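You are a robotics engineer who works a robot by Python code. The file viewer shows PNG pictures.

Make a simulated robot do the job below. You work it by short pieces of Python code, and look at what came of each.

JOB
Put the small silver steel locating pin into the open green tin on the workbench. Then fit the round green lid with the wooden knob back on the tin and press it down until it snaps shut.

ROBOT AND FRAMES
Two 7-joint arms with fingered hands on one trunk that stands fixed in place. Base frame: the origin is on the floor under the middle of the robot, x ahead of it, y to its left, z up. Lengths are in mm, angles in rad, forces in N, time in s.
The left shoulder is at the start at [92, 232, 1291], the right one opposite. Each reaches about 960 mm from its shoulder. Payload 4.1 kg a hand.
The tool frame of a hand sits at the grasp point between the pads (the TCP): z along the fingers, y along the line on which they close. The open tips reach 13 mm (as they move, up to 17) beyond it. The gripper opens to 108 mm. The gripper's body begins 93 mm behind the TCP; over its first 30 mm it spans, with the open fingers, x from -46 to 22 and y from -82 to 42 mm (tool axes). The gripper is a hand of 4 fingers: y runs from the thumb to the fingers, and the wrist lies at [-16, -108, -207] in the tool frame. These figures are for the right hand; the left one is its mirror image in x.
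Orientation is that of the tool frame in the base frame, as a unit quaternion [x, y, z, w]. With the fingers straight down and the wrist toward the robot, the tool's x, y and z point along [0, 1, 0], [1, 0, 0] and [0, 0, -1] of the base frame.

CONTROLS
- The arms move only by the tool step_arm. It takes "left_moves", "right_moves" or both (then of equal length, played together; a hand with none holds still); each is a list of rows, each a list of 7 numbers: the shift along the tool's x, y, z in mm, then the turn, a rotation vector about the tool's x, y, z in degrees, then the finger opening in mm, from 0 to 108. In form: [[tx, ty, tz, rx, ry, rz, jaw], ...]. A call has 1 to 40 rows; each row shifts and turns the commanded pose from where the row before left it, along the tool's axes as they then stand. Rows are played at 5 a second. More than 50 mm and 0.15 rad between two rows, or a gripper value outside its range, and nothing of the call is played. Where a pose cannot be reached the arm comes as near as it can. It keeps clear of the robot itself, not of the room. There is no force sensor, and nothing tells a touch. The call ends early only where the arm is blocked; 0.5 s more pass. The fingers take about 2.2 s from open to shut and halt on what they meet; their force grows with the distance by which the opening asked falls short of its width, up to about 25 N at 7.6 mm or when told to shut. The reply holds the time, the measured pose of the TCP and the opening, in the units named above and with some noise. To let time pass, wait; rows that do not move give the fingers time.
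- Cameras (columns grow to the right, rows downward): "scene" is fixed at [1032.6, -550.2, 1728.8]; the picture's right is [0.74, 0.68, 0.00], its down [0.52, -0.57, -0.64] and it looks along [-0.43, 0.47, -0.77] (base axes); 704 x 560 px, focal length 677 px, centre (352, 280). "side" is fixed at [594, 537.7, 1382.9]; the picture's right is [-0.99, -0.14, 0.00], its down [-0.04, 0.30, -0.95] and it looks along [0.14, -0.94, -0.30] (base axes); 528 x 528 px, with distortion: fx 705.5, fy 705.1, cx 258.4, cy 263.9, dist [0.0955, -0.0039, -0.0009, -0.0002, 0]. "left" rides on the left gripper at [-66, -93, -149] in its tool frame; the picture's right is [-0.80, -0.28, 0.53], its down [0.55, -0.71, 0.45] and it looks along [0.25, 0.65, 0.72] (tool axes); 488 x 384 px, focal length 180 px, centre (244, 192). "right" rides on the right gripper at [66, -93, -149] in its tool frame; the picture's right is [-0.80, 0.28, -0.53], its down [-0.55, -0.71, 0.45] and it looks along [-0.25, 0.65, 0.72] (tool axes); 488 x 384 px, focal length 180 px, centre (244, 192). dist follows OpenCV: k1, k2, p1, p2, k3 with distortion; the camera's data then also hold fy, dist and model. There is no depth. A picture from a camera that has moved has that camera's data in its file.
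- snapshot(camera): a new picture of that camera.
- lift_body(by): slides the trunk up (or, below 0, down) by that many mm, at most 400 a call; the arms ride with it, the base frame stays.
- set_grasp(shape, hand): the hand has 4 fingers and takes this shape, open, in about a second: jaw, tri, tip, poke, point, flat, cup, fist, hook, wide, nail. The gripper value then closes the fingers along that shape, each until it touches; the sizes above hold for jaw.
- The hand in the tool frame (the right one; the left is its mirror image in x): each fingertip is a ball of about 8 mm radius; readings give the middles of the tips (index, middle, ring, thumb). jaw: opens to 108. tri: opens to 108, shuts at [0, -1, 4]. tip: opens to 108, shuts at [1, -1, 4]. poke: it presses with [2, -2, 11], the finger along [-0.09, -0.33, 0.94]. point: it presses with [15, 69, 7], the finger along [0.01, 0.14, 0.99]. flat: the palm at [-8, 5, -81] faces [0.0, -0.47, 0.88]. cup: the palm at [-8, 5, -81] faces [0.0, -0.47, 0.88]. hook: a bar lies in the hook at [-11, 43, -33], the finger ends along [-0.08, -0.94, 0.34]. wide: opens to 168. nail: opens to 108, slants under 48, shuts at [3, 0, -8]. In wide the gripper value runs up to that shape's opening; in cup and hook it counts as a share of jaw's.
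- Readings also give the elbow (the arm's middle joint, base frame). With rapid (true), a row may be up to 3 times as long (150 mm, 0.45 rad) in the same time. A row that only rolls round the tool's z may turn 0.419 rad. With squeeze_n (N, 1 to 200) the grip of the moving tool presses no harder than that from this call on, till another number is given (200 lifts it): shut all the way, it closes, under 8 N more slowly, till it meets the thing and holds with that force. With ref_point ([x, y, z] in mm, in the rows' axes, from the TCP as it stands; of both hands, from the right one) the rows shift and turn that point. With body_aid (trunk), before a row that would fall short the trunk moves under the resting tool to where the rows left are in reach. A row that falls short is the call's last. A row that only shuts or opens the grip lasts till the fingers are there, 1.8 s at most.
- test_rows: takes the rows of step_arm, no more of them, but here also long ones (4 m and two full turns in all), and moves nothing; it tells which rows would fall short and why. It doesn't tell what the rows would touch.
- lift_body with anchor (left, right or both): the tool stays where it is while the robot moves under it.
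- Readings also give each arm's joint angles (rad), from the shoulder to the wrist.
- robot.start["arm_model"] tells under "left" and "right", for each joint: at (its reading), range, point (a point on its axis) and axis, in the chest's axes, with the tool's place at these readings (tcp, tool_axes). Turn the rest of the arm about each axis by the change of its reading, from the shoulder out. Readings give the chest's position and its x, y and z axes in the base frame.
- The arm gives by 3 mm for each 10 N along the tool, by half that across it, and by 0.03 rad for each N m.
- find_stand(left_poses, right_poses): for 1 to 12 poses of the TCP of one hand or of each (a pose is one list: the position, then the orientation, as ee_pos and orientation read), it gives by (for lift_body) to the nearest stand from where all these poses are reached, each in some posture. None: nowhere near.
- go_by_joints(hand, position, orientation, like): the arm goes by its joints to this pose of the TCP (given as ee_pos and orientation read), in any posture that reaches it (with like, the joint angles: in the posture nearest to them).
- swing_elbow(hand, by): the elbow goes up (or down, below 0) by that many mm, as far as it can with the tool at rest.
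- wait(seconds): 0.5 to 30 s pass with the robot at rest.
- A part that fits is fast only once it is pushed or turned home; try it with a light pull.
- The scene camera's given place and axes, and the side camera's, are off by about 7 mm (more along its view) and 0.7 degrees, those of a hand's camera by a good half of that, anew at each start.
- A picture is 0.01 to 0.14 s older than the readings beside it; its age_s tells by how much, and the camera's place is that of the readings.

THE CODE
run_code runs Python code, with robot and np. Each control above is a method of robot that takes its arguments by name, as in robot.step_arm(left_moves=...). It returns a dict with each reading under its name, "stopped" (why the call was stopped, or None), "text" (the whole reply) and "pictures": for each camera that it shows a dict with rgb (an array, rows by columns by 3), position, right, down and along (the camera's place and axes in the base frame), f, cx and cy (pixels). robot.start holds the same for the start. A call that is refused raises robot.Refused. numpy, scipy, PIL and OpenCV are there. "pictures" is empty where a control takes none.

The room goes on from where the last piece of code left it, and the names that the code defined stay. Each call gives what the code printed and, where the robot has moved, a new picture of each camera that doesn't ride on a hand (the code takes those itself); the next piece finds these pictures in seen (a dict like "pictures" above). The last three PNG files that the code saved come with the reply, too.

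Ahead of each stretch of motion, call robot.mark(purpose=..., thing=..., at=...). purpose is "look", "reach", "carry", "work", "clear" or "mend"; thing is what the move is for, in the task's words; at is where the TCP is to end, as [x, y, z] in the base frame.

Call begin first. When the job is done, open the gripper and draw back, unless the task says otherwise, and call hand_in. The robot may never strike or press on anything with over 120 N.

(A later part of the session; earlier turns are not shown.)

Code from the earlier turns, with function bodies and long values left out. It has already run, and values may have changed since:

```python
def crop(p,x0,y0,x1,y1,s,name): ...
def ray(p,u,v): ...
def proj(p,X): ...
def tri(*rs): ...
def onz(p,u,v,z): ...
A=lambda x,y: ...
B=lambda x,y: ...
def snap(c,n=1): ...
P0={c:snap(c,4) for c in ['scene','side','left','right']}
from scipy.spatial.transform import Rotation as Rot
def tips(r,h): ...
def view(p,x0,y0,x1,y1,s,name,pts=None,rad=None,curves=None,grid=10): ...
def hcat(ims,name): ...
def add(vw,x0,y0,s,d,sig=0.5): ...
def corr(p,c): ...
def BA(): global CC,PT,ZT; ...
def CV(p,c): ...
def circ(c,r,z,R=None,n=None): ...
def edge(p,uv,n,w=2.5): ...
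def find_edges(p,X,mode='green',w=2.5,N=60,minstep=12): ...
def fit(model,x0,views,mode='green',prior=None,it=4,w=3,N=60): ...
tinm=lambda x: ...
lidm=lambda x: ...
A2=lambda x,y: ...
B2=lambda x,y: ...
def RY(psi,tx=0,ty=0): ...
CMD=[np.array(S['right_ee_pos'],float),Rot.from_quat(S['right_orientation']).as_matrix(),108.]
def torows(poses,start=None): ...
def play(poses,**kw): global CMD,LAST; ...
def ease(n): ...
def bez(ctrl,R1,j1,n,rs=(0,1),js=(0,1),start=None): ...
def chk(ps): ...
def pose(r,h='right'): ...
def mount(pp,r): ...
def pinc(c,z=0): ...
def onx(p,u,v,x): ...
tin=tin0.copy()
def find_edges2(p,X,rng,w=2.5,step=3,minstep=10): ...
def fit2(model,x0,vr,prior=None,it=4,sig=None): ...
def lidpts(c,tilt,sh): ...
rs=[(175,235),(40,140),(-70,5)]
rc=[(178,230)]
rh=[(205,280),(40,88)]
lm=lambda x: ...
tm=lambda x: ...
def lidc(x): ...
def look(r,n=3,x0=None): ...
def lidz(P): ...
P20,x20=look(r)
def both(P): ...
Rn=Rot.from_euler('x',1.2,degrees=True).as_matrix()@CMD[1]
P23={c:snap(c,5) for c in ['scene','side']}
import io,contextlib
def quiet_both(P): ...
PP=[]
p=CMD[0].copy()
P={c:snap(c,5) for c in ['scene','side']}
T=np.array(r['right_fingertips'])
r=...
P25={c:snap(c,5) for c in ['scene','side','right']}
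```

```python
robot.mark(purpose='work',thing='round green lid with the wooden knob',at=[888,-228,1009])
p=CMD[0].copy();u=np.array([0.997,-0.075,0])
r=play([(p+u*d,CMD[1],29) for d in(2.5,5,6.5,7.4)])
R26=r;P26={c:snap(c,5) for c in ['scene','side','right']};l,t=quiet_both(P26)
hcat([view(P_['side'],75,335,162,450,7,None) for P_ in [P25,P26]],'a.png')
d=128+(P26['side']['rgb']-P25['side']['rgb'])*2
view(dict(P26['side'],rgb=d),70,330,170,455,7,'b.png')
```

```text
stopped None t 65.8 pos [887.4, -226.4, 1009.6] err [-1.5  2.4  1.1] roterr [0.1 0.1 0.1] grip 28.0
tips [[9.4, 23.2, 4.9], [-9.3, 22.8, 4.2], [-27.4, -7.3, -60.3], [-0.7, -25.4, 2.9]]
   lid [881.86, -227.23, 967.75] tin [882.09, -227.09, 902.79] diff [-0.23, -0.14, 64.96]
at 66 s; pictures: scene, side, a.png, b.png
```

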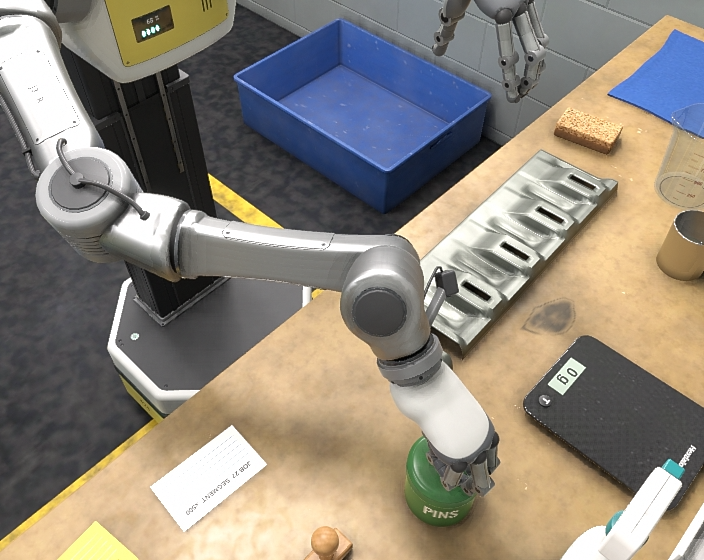

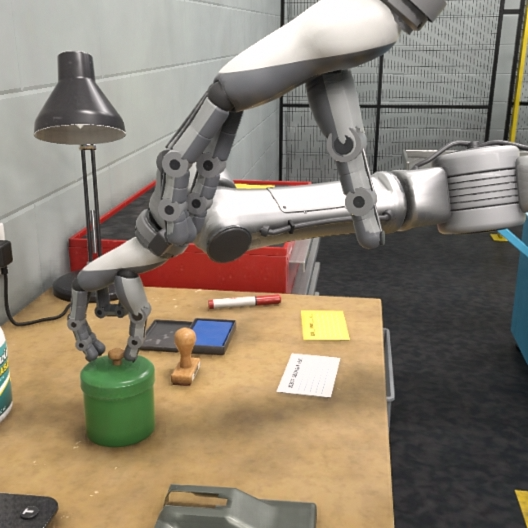

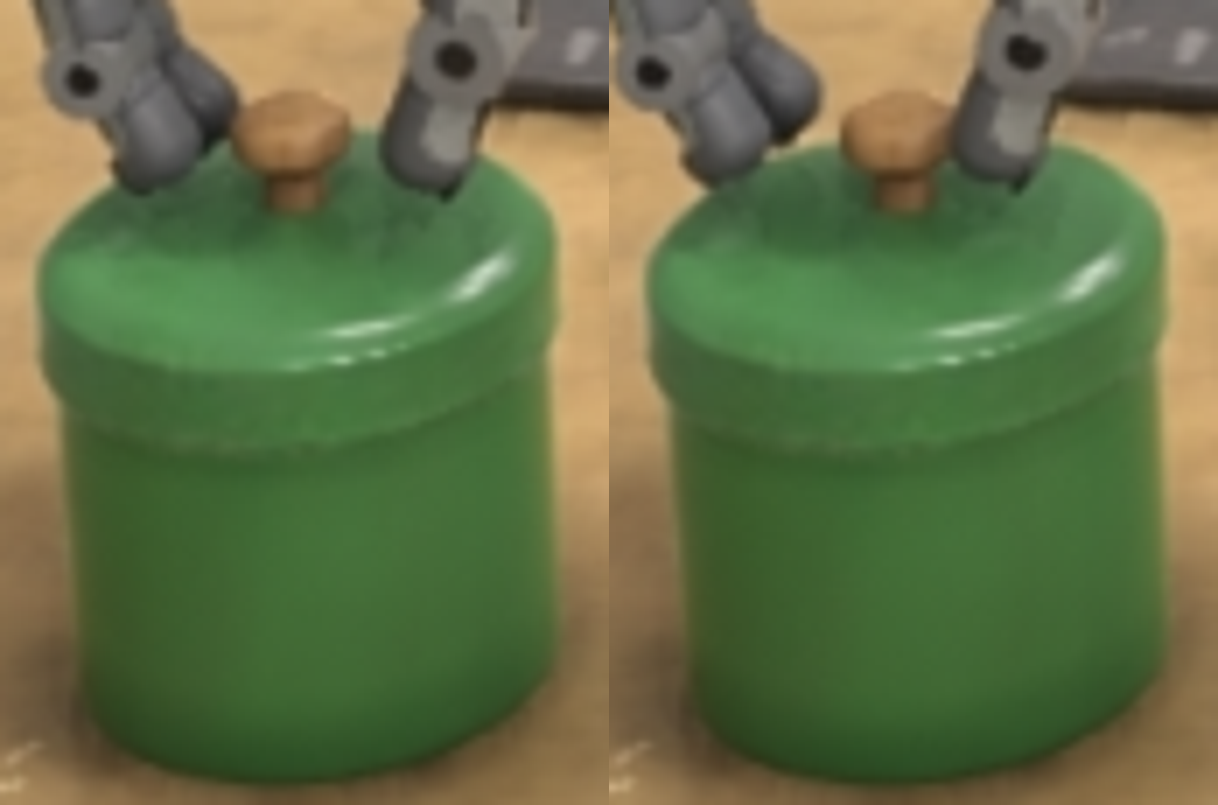

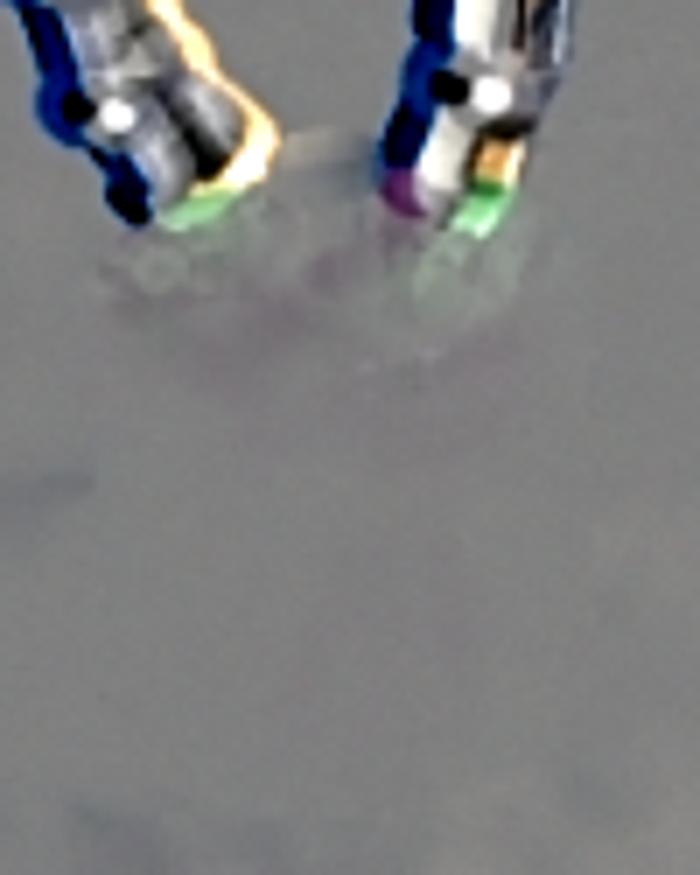

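```python
p=CMD[0].copy()
r=play([(p+u*d,CMD[1],29) for d in(1.1,2.2)])
R27=r;P27={c:snap(c,5) for c in ['scene','side','right']};l,t=quiet_both(P27)
hcat([view(P_['side'],75,335,162,450,7,None) for P_ in [P26,P27]],'a.png')
d=128+(P27['side']['rgb']-P26['side']['rgb'])*2
view(dict(P26['side'],rgb=d),70,330,170,455,7,'b.png')
d=128+(P27['scene']['rgb']-P26['scene']['rgb'])*2
view(dict(P26['scene'],rgb=d),390,410,505,530,7,'c.png')
```

```text
stopped None t 66.7 pos [890.6, -227.0, 1010.7] err [-0.5  1.9  2.2] roterr [ 0.  -0.   0.1] grip 28.0
tips [[9.4, 23.2, 4.9], [-9.3, 22.8, 4.2], [-27.4, -7.3, -60.3], [-1.4, -24.9, 3.9]]
   lid [882.84, -227.29, 967.05] tin [882.34, -227.05, 902.76] diff [0.5, -0.24, 64.29]
at 67 s; pictures: scene, side, a.png, b.png, c.png
```

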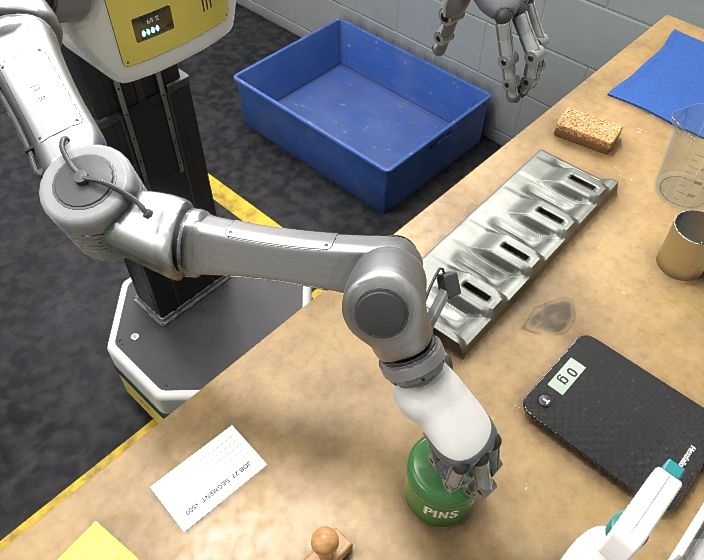

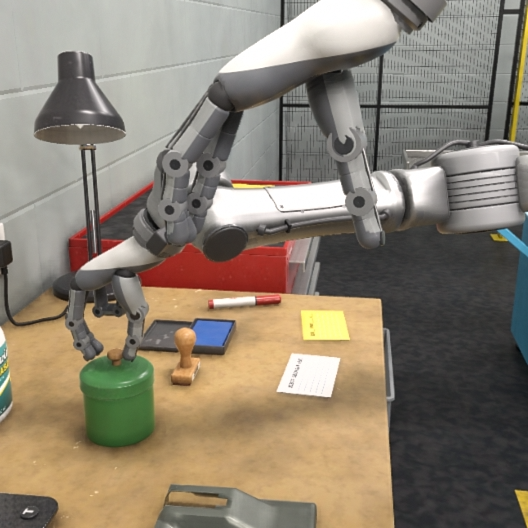

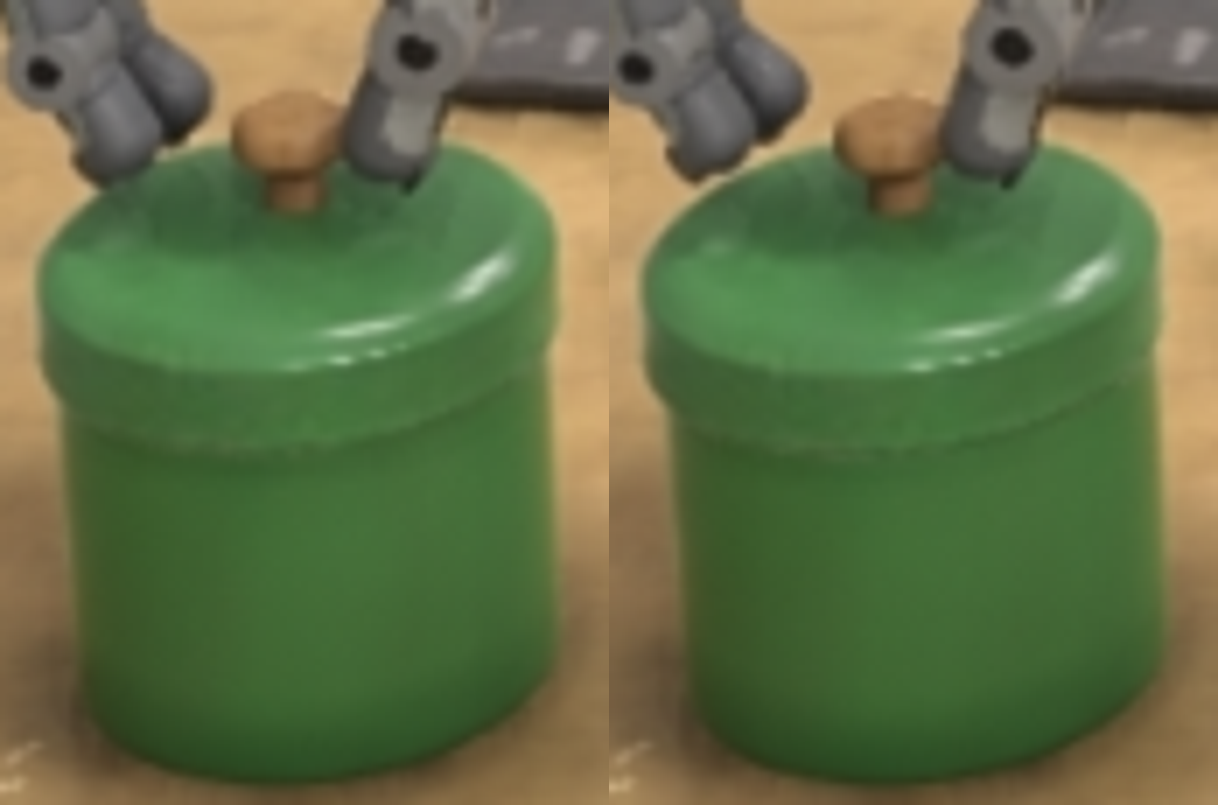

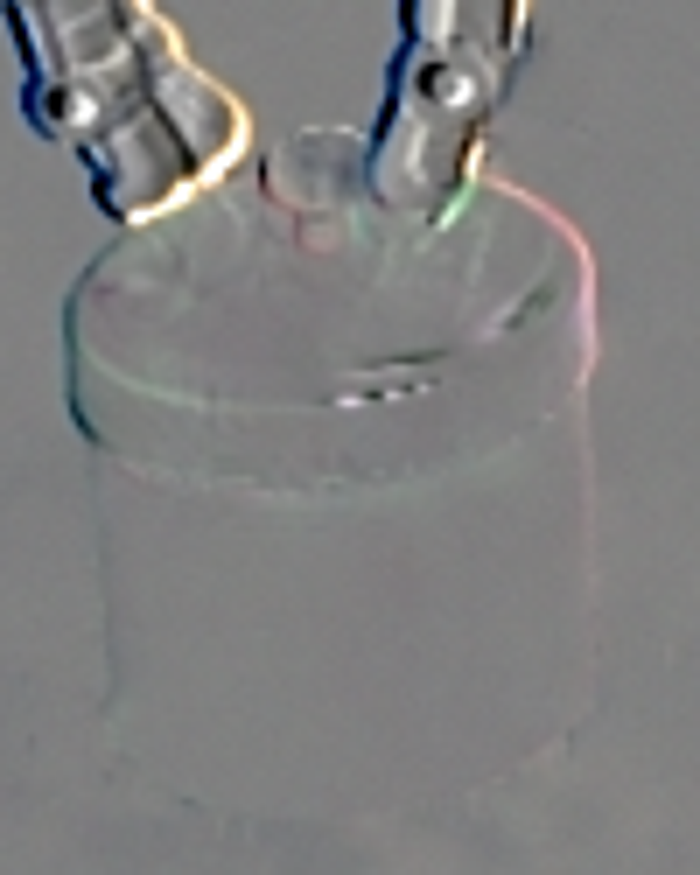

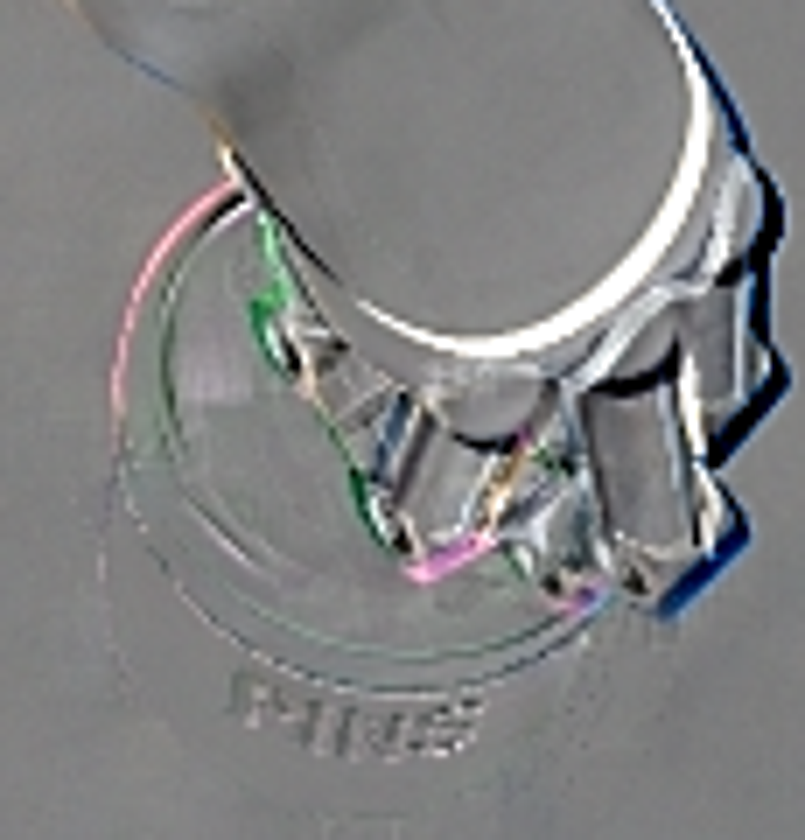

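```python
robot.mark(purpose='mend',thing='round green lid with the wooden knob',at=[881.3,-227.3,1006.2])
q=np.array([882.6,-228.6,1005.4])
a=bez([CMD[0]+[-5,0.3,0],q],CMD[1],29,4)
r=play(a)
R28=r;P28={c:snap(c,5) for c in ['scene','side','right']};l,t=quiet_both(P28)
print(tips(r,'right'))
hcat([view(P_['side'],75,335,162,450,6,None) for P_ in [P25,P27,P28]],'a.png')
d=128+(P28['side']['rgb']-P25['side']['rgb'])*2
view(dict(P26['side'],rgb=d),70,330,170,455,7,'b.png')
```

```text
stopped None t 68.0 pos [881.7, -227.4, 1006.4] err [-0.9  1.2  1. ] roterr [ 0.  -0.   0.1] grip 29.7
tips [[9.4, 23.2, 4.9], [-9.3, 22.8, 4.2], [-27.4, -7.3, -60.3], [-0.9, -23.0, 2.5]]
   lid [883.21, -227.2, 967.03] tin [882.69, -226.98, 902.78] diff [0.52, -0.22, 64.25]
[[ 906.  -221.2 1001.6]
 [ 903.  -239.6 1001.9]
 [ 870.7 -254.8 1066.1]
 [ 858.8 -225.1 1003.9]]
at 68 s; pictures: scene, side, a.png, b.png
```

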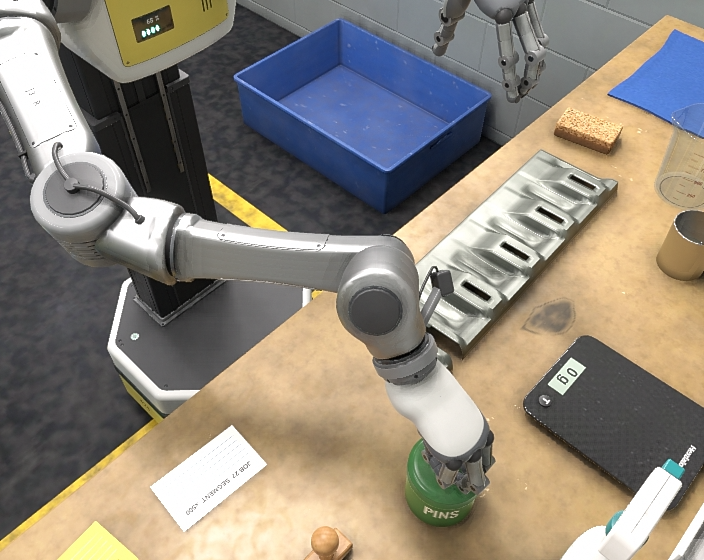

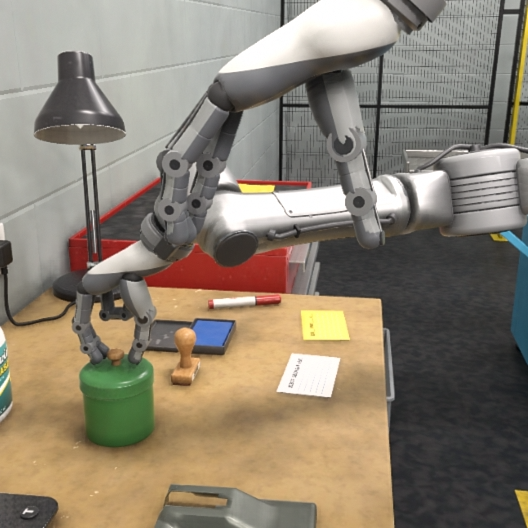

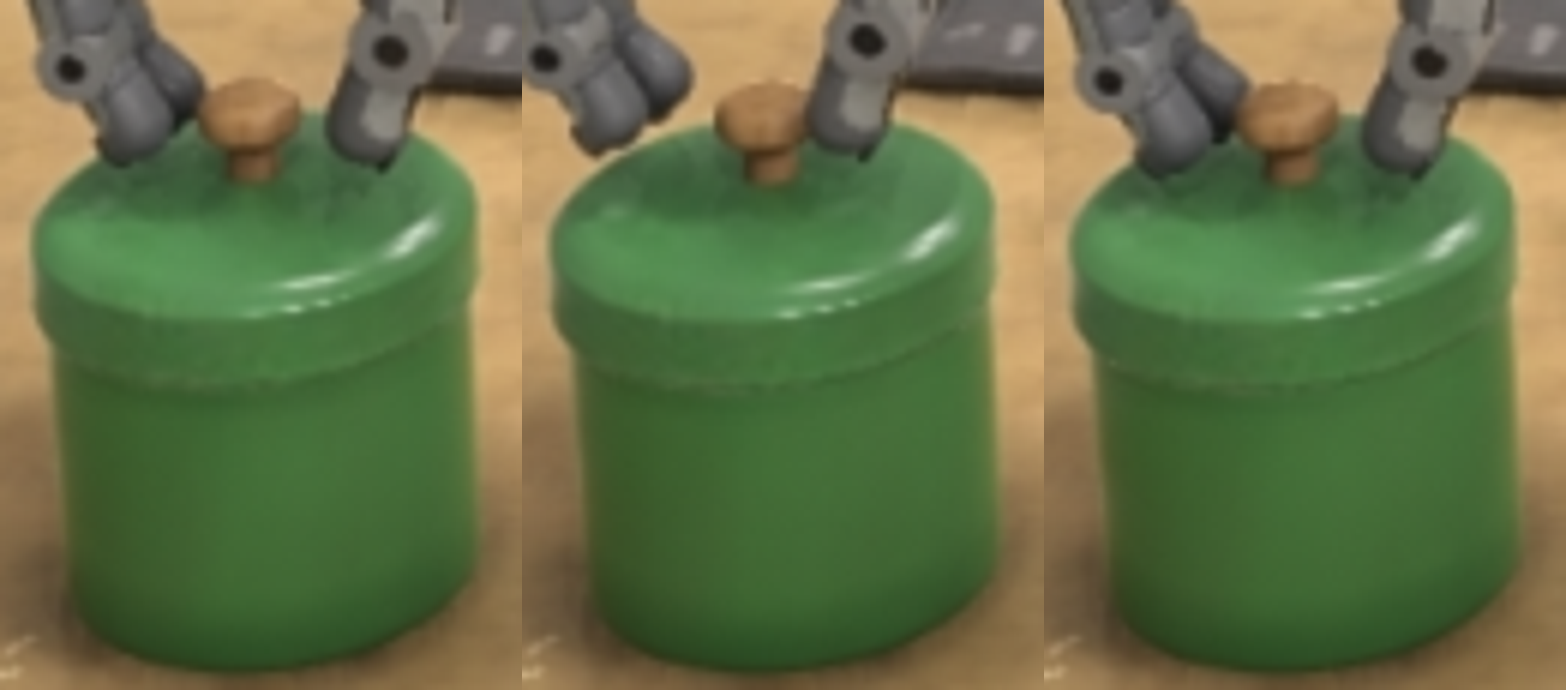

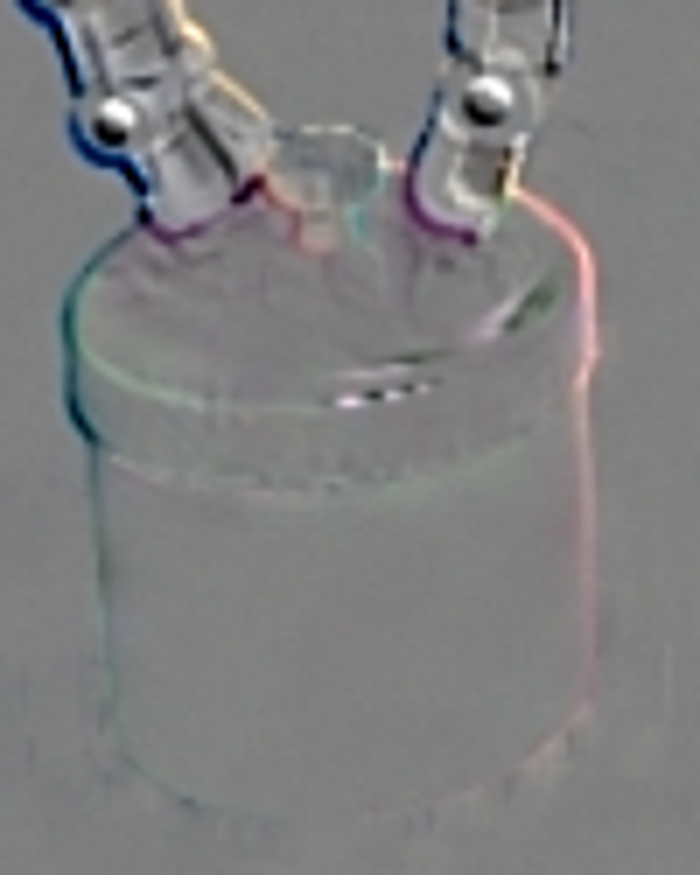

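```python
robot.mark(purpose='mend',thing='round green lid with the wooden knob',at=[881.5,-227.3,1030])
r=play([(CMD[0],CMD[1],0)],squeeze_n=7)
T=np.array(r['right_fingertips'])
if r['right_grip_width']<20 and T[0,1]<18 and T[1,1]<18:
    a=bez([CMD[0]+[-0.3,0,25]],CMD[1],0,6)
    r=play(a,squeeze_n=10)
R29=r;P29={c:snap(c,5) for c in ['scene','side','right']}
s,c,h=CV(P29['side'],'side'),CV(P29['scene'],'scene'),CV(mount(P29['right'],r),'right')
x29=fit2(lm,[882.6,-227.2,r['right_ee_pos'][2]-39,0,0],[(s,rs),(c,rc)]);print('fixed',x29)
print('all',fit2(lm,x29,[(s,rs),(c,rc),(h,rh)]))
print('tin',fit2(tm,[*tin[:2],903],[(s,[(0,170)]),(c,[(25,180)])]))
view(s,60,310,180,455,7,'a.png',curves=lidc(x29)[:1]);view(h,160,170,300,310,7,'c.png')
```

```text
stopped None t 69.5 pos [881.7, -227.5, 1006.2] err [-0.9  1.1  0.8] roterr [0.1 0.1 0.1] grip 9.7
tips [[10.2, 13.7, 4.6], [-10.2, 13.5, 5.3], [-26.8, -7.4, -65.1], [-0.3, -17.4, 4.3]]
stopped None t 71.2 pos [881.3, -226.8, 1030.5] err [-1.   1.8  0.1] roterr [0.1 0.1 0.1] grip 9.6
tips [[9.8, 12.2, 4.6], [-9.7, 11.9, 5.1], [-27.0, -5.8, -71.3], [1.2, -16.7, 2.9]]
n [81, 18] rms px 0.14 sd [0.11, 0.28, 0.15, 0.19, 0.17]
fixed [ 881.  -226.1  992.9    0.2   -0.4]
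n [81, 18, 43] rms px 0.33 sd [0.08, 0.12, 0.1, 0.19, 0.17]
all [ 881.2 -226.6  992.5    0.3   -0.2]
n [57, 52] rms px 0.23 sd [0.06, 0.07, 0.08]
tin [ 881.4 -226.8  902.8]
at 71 s; pictures: scene, side, a.png, c.png
```

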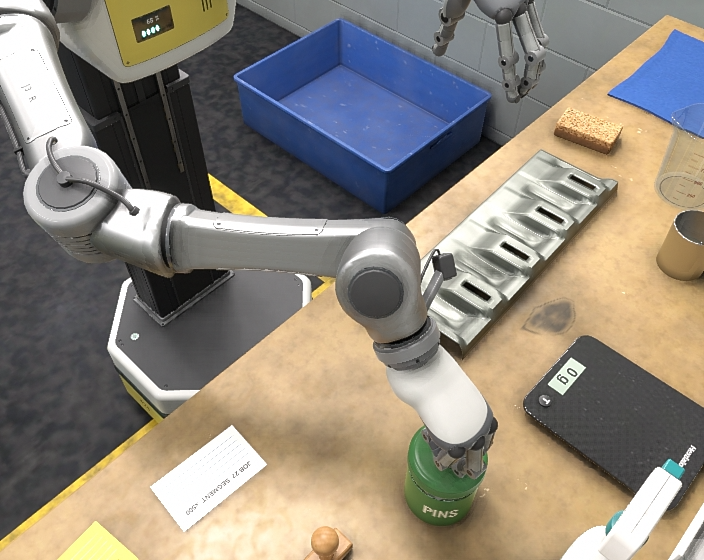

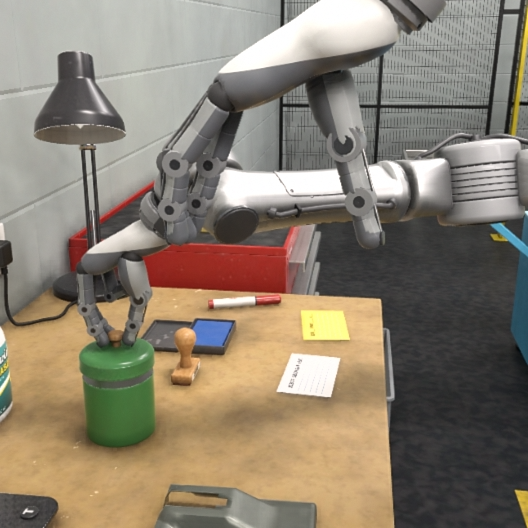

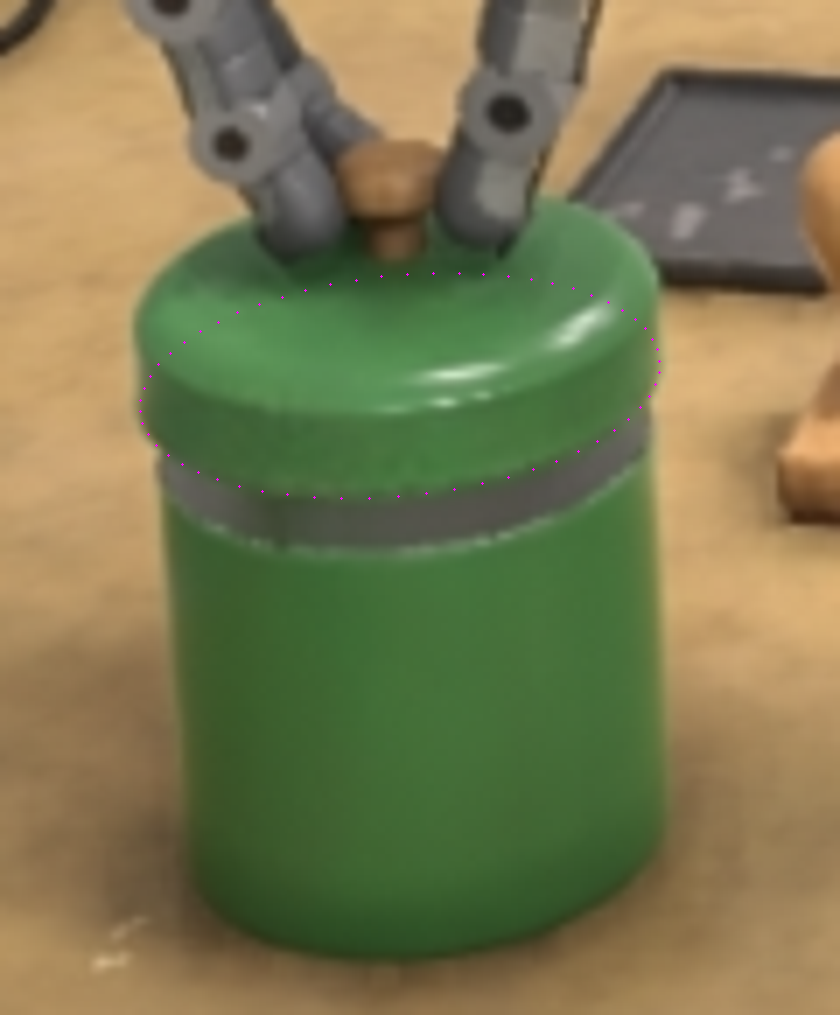

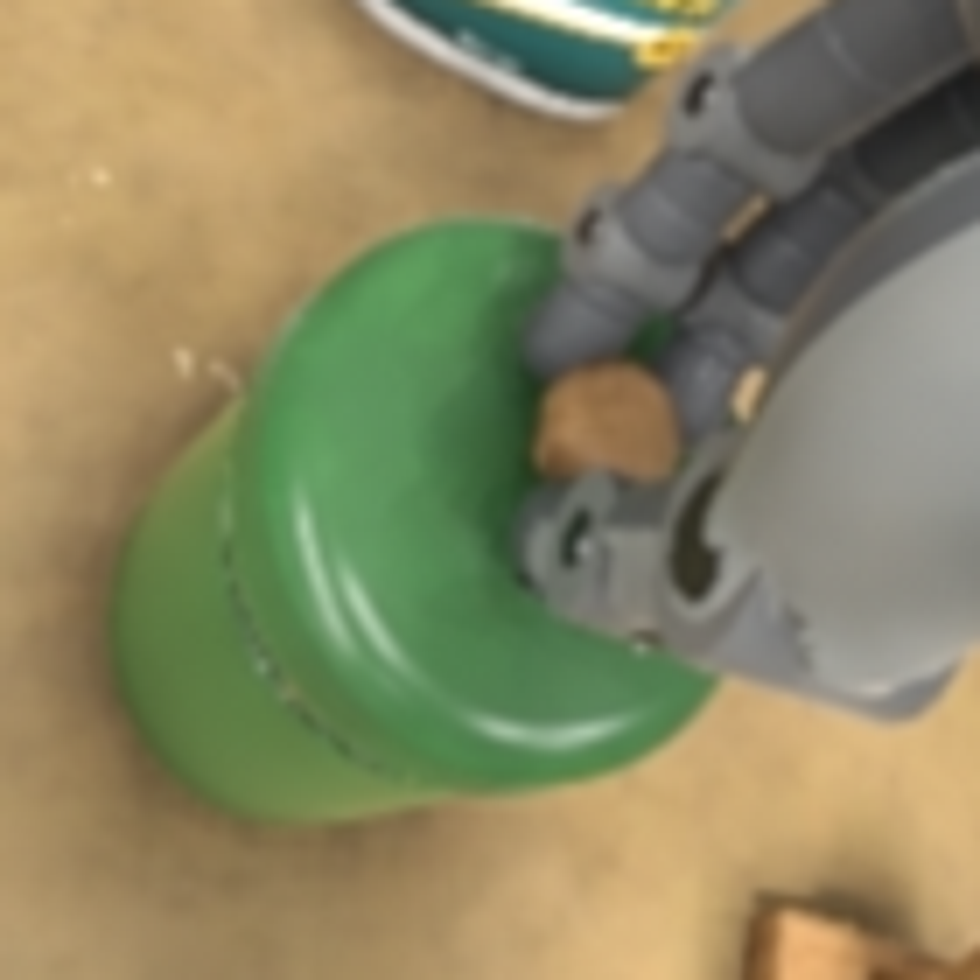

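```python
robot.mark(purpose='work',thing='round green lid with the wooden knob',at=[881.2,-227.1,1005])
p=CMD[0]+[0,-0.4,0]
r=play([(np.r_[p[:2],z],CMD[1],0) for z in(1028,1023.5,1019,1014.5,1010.5,1007,1003.5,1000,996.5,993,990.5,990.5)],squeeze_n=10)
R30=r;P30={c:snap(c,5) for c in ['scene','side']};quiet_both(P30);print(r['chest axes'][0][2])
hcat([view(P_['side'],75,335,162,450,6,None) for P_ in [P20,P30]],'a.png')
```

```text
stopped None t 74.1 pos [881.4, -227.6, 1004.4] err [-0.9  1.4 13.9] roterr [ 0.2 -0.4  0.1] grip 11.8
tips [[9.2, 11.7, 3.2], [-9.3, 12.3, 4.6], [-27.0, -5.8, -71.3], [0.3, -17.4, 3.4]]
   lid [881.02, -226.58, 967.8] tin [881.4, -226.71, 902.69] diff [-0.38, 0.13, 65.11]
-0.0017
at 74 s; pictures: scene, side, a.png
```

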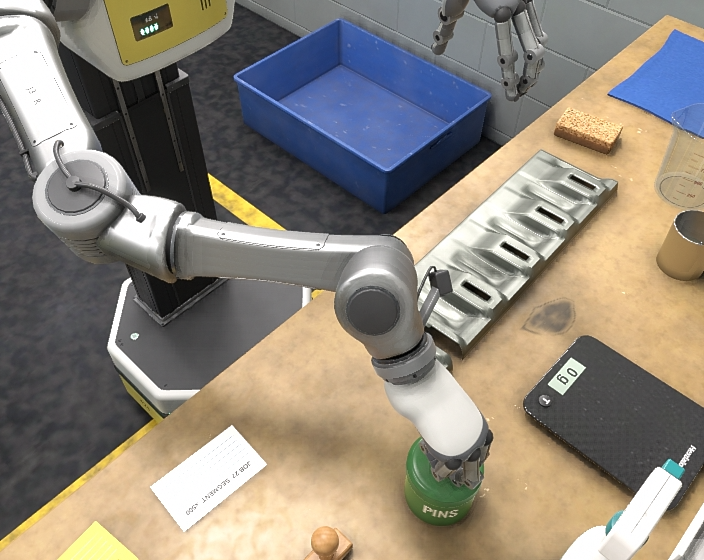

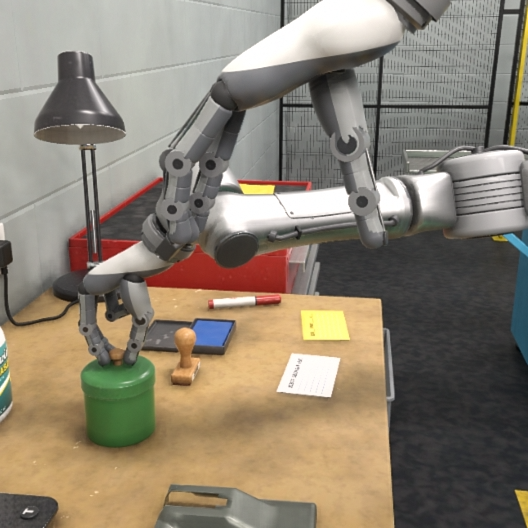

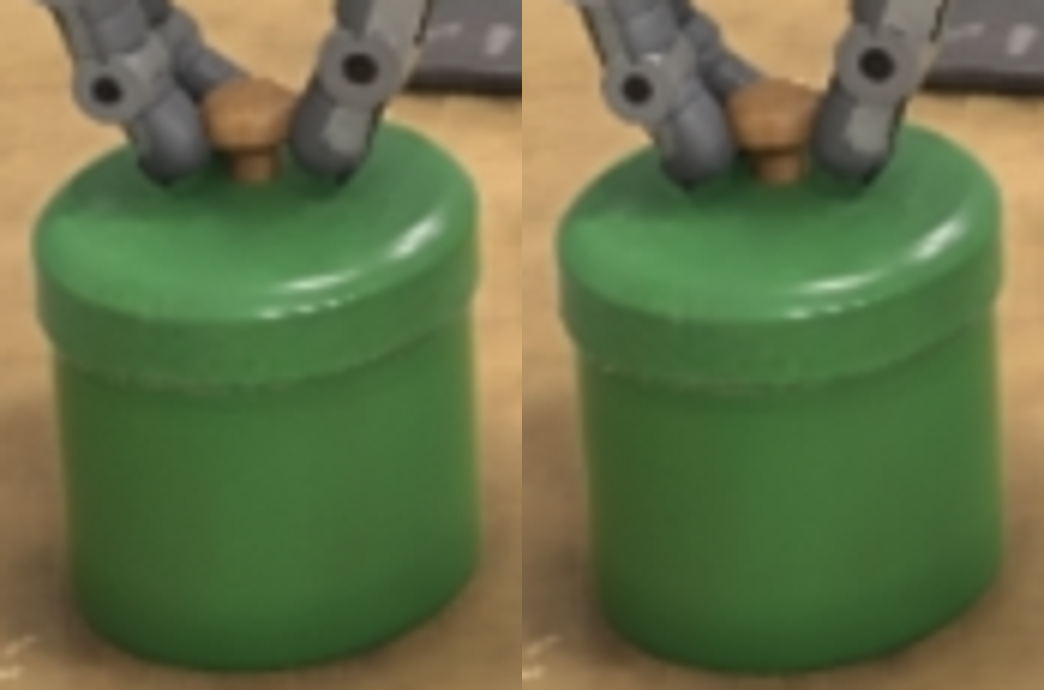

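```python
robot.mark(purpose='clear',thing='round green lid with the wooden knob',at=[881.2,-227.3,1004])
p=CMD[0].copy()
r=play([(np.r_[p[:2],z],CMD[1],0) for z in(993,997,1000.3,1002)]+[(np.r_[p[:2],1002],CMD[1],32)],squeeze_n=10)
R31=r;P31={c:snap(c,5) for c in ['scene','side']};quiet_both(P31);print(r['chest axes'][0][2])
view(P31['side'],75,335,162,450,7,'a.png')
```

```text
stopped None t 77.0 pos [879.6, -227.4, 1003.4] err [-2.7  1.6  1.4] roterr [ 0.1 -0.1  0.1] grip 31.2
tips [[9.0, 23.2, 3.7], [-8.4, 20.7, 2.1], [-26.8, -8.8, -63.0], [-0.3, -16.3, 2.4]]
   lid [881.02, -226.59, 967.82] tin [881.36, -226.72, 902.8] diff [-0.34, 0.13, 65.02]
-0.0045
at 77 s; pictures: scene, side, a.png
```

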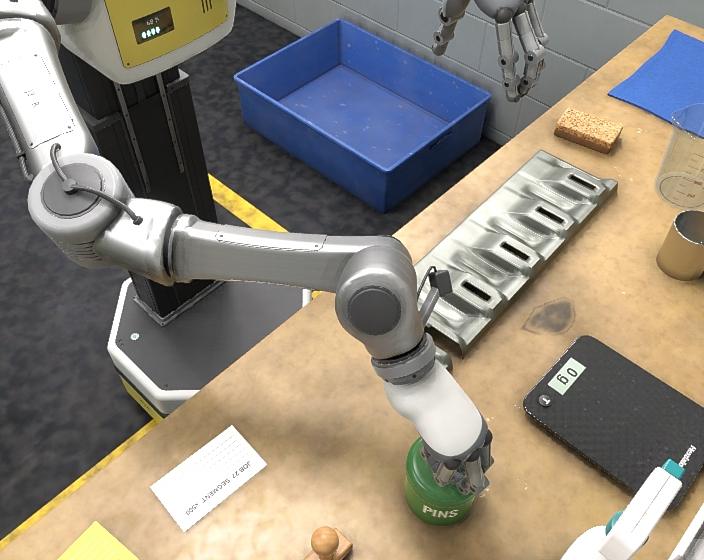

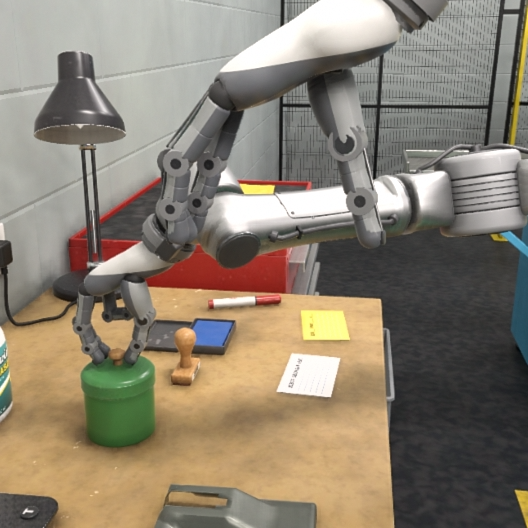

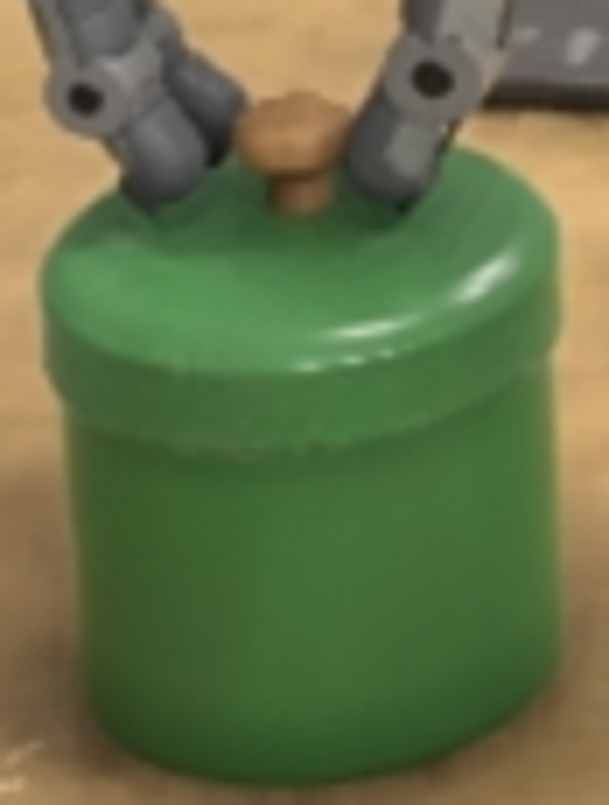

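```python
robot.mark(purpose='clear',thing='round green lid with the wooden knob',at=[881,-227.3,1006.5])
p=CMD[0].copy()
r=play([(np.r_[p[:2],z],CMD[1],32) for z in(1003,1004,1005,1005.6)])
R32=r;P32={c:snap(c,5) for c in ['scene','side']};quiet_both(P32);print(r['chest axes'][0][2])
view(P32['side'],75,335,162,450,7,'a.png')
```

```text
stopped None t 78.1 pos [879.6, -227.9, 1005.9] err [-2.7  1.1  0.3] roterr [ 0.1 -0.1  0.1] grip 32.6
tips [[9.0, 23.2, 3.7], [-9.0, 24.4, 3.8], [-27.5, -7.6, -60.2], [-2.0, -23.6, 2.8]]
   lid [881.03, -226.59, 967.79] tin [881.38, -226.71, 902.77] diff [-0.35, 0.12, 65.02]
-0.0052
at 78 s; pictures: scene, side, a.png
```

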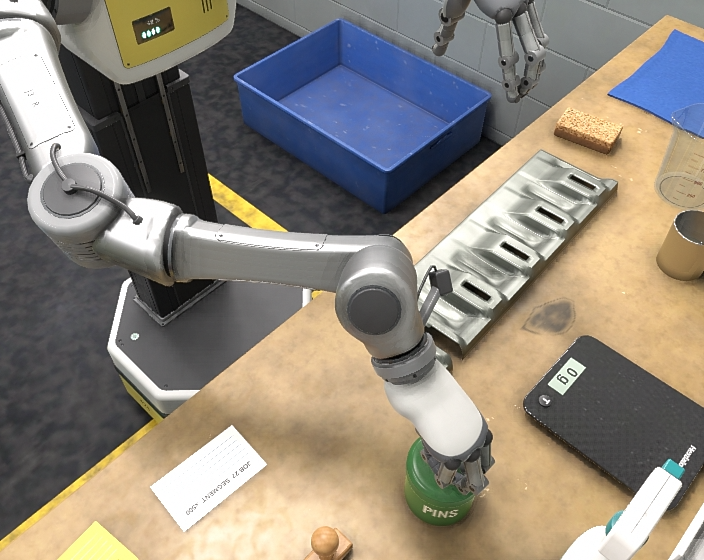

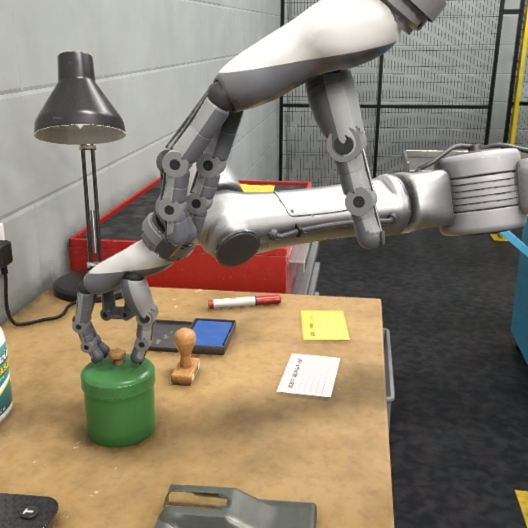

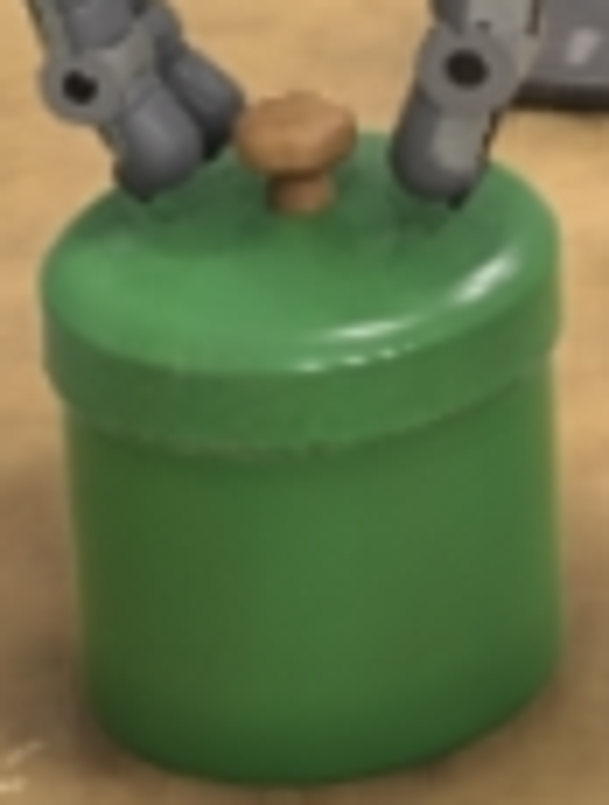

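```python
robot.mark(purpose='clear',thing='round green lid with the wooden knob',at=[740,-320,1140])
a=bez([CMD[0]+[0.5,0,45],CMD[0]+[0,0,90],CMD[0]+[-15,-10,125],[740,-320,1140]],RY(-8),108,14,rs=(0.3,1),js=(0.1,1));chk(a)
for q,_,j in a[:6]: print(q-CMD[0],round(j))
r=play(a)
R33=r;P33={c:snap(c,5) for c in ['scene','side']};quiet_both(P33)
hcat([view(P0['scene'],130,380,520,560,2,None),view(P33['scene'],130,380,520,560,2,None)],'a.png')
hcat([view(P33['side'],75,335,162,450,7,None),view(P33['scene'],390,415,500,530,7,None)],'b.png')
d=128+(P33['side']['rgb']-P0['side']['rgb'])
view(dict(P33['side'],rgb=d),0,270,400,528,3,'c.png')
```

```text
14 max step 32.00361638631971 max turn 0.18994749852161258
[ 0.  -0.   2.3] 32
[ 0.1 -0.   8.9] 32
[ 0.1 -0.1 19.6] 35
[-0.3 -0.3 33.6] 40
[-1.7 -1.2 50. ] 46
[-5.2 -3.5 67.5] 54
stopped None t 81.4 pos [738.3, -318.8, 1140.5] err [-1.7  1.2  0.5] roterr [ 0.1 -0.1  0.1] grip 93.3
tips [[9.0, 52.2, 5.6], [-8.6, 52.5, 3.9], [-27.5, -7.6, -60.2], [-6.7, -52.0, 3.4]]
   lid [880.98, -226.57, 967.86] tin [881.42, -226.67, 902.84] diff [-0.44, 0.1, 65.02]
at 82 s; pictures: scene, side, a.png, b.png, c.png
```

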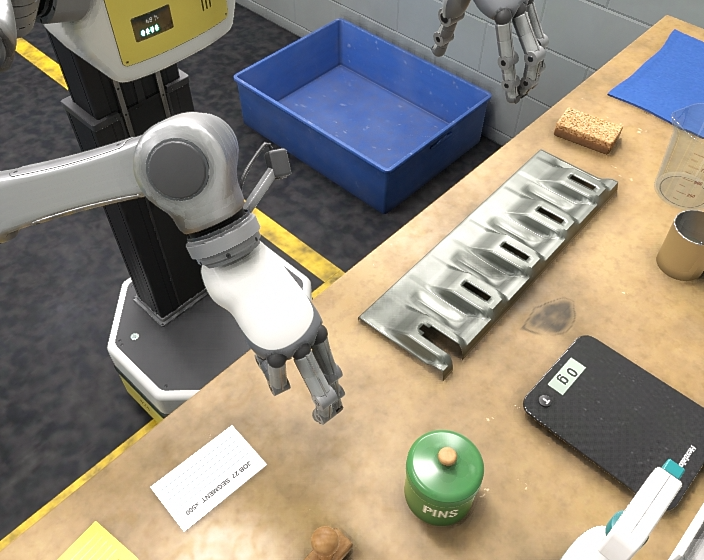

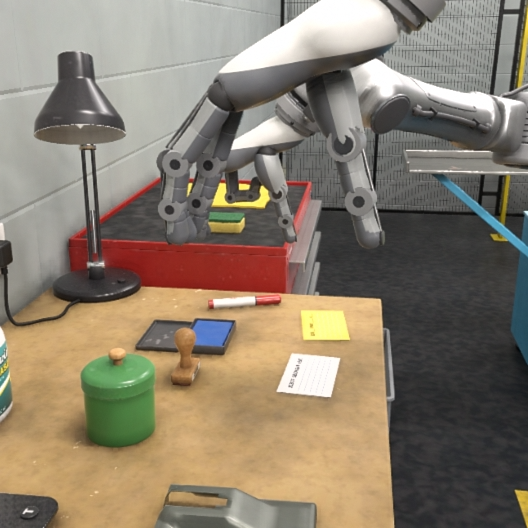

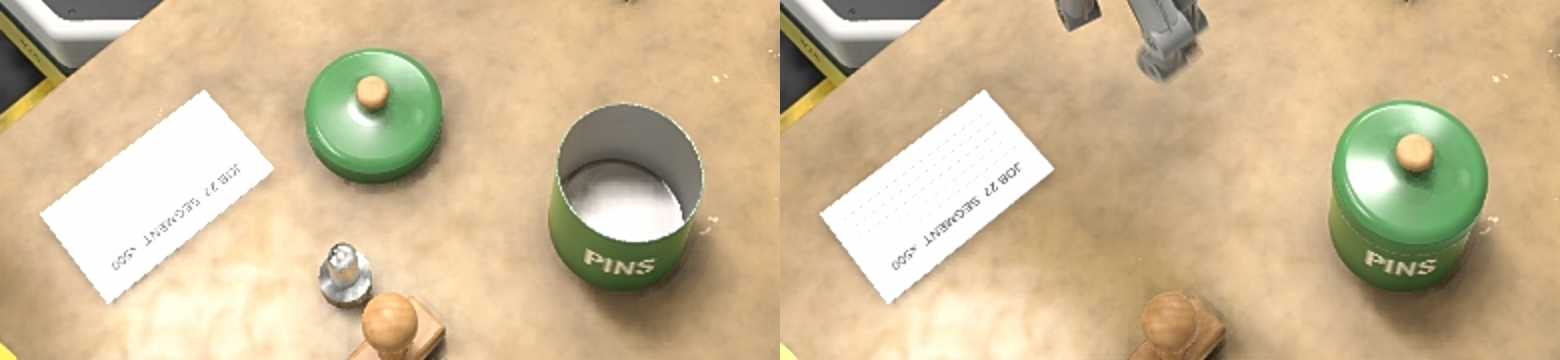

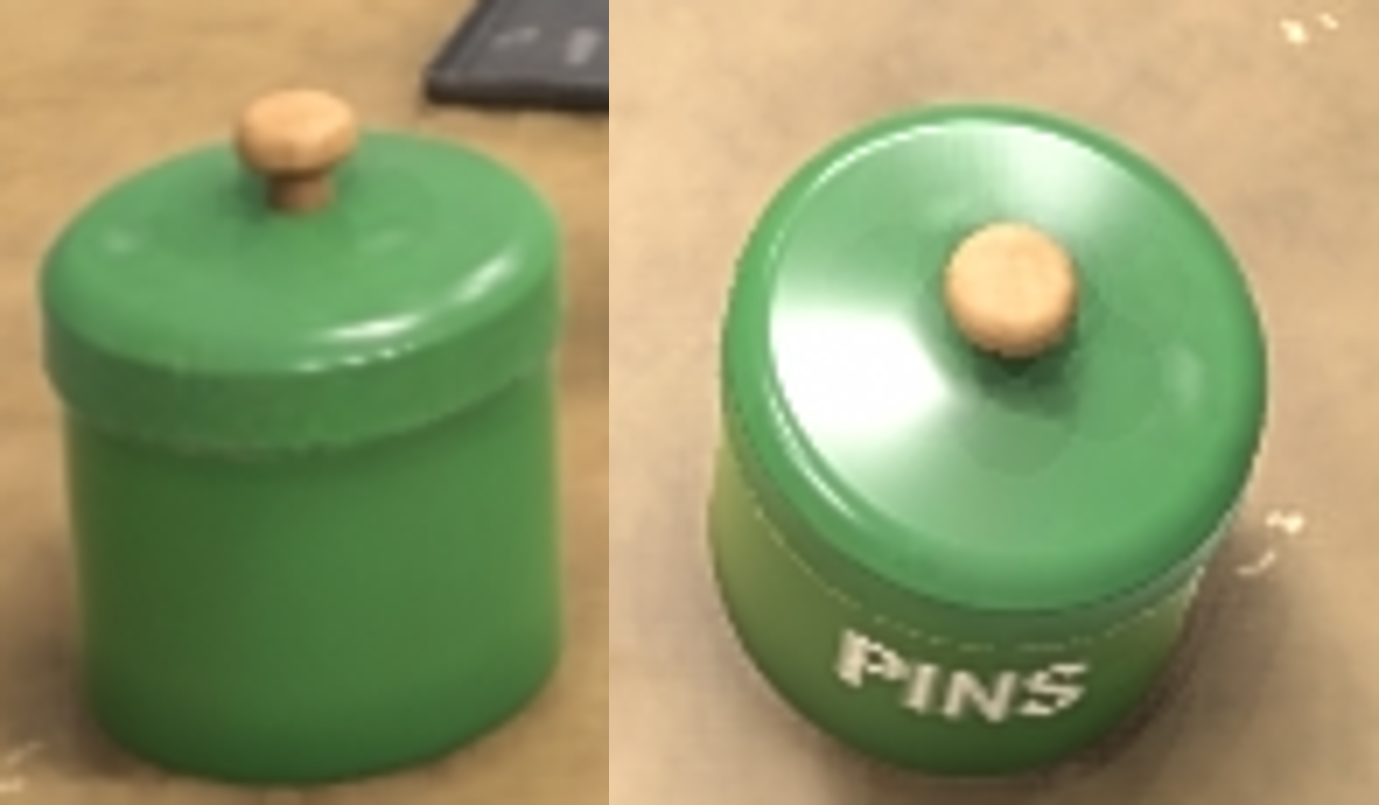

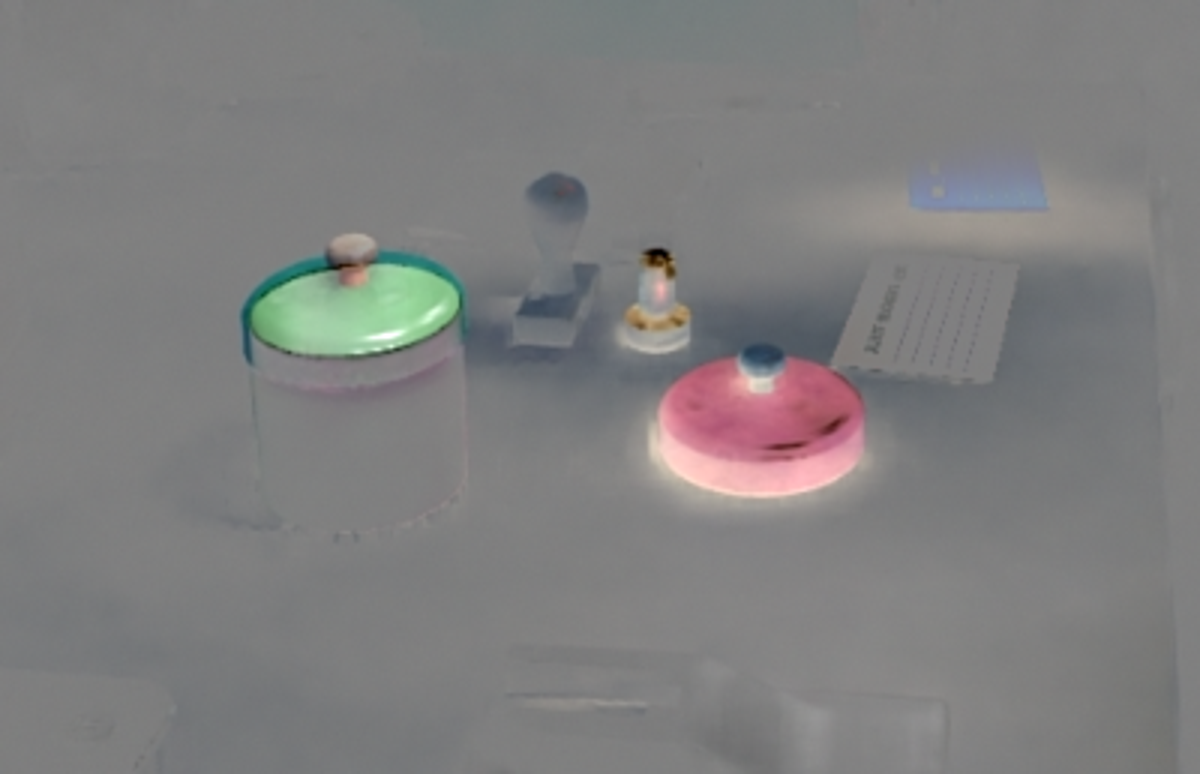

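Request:
hand_in()

```text
Handed in.
```

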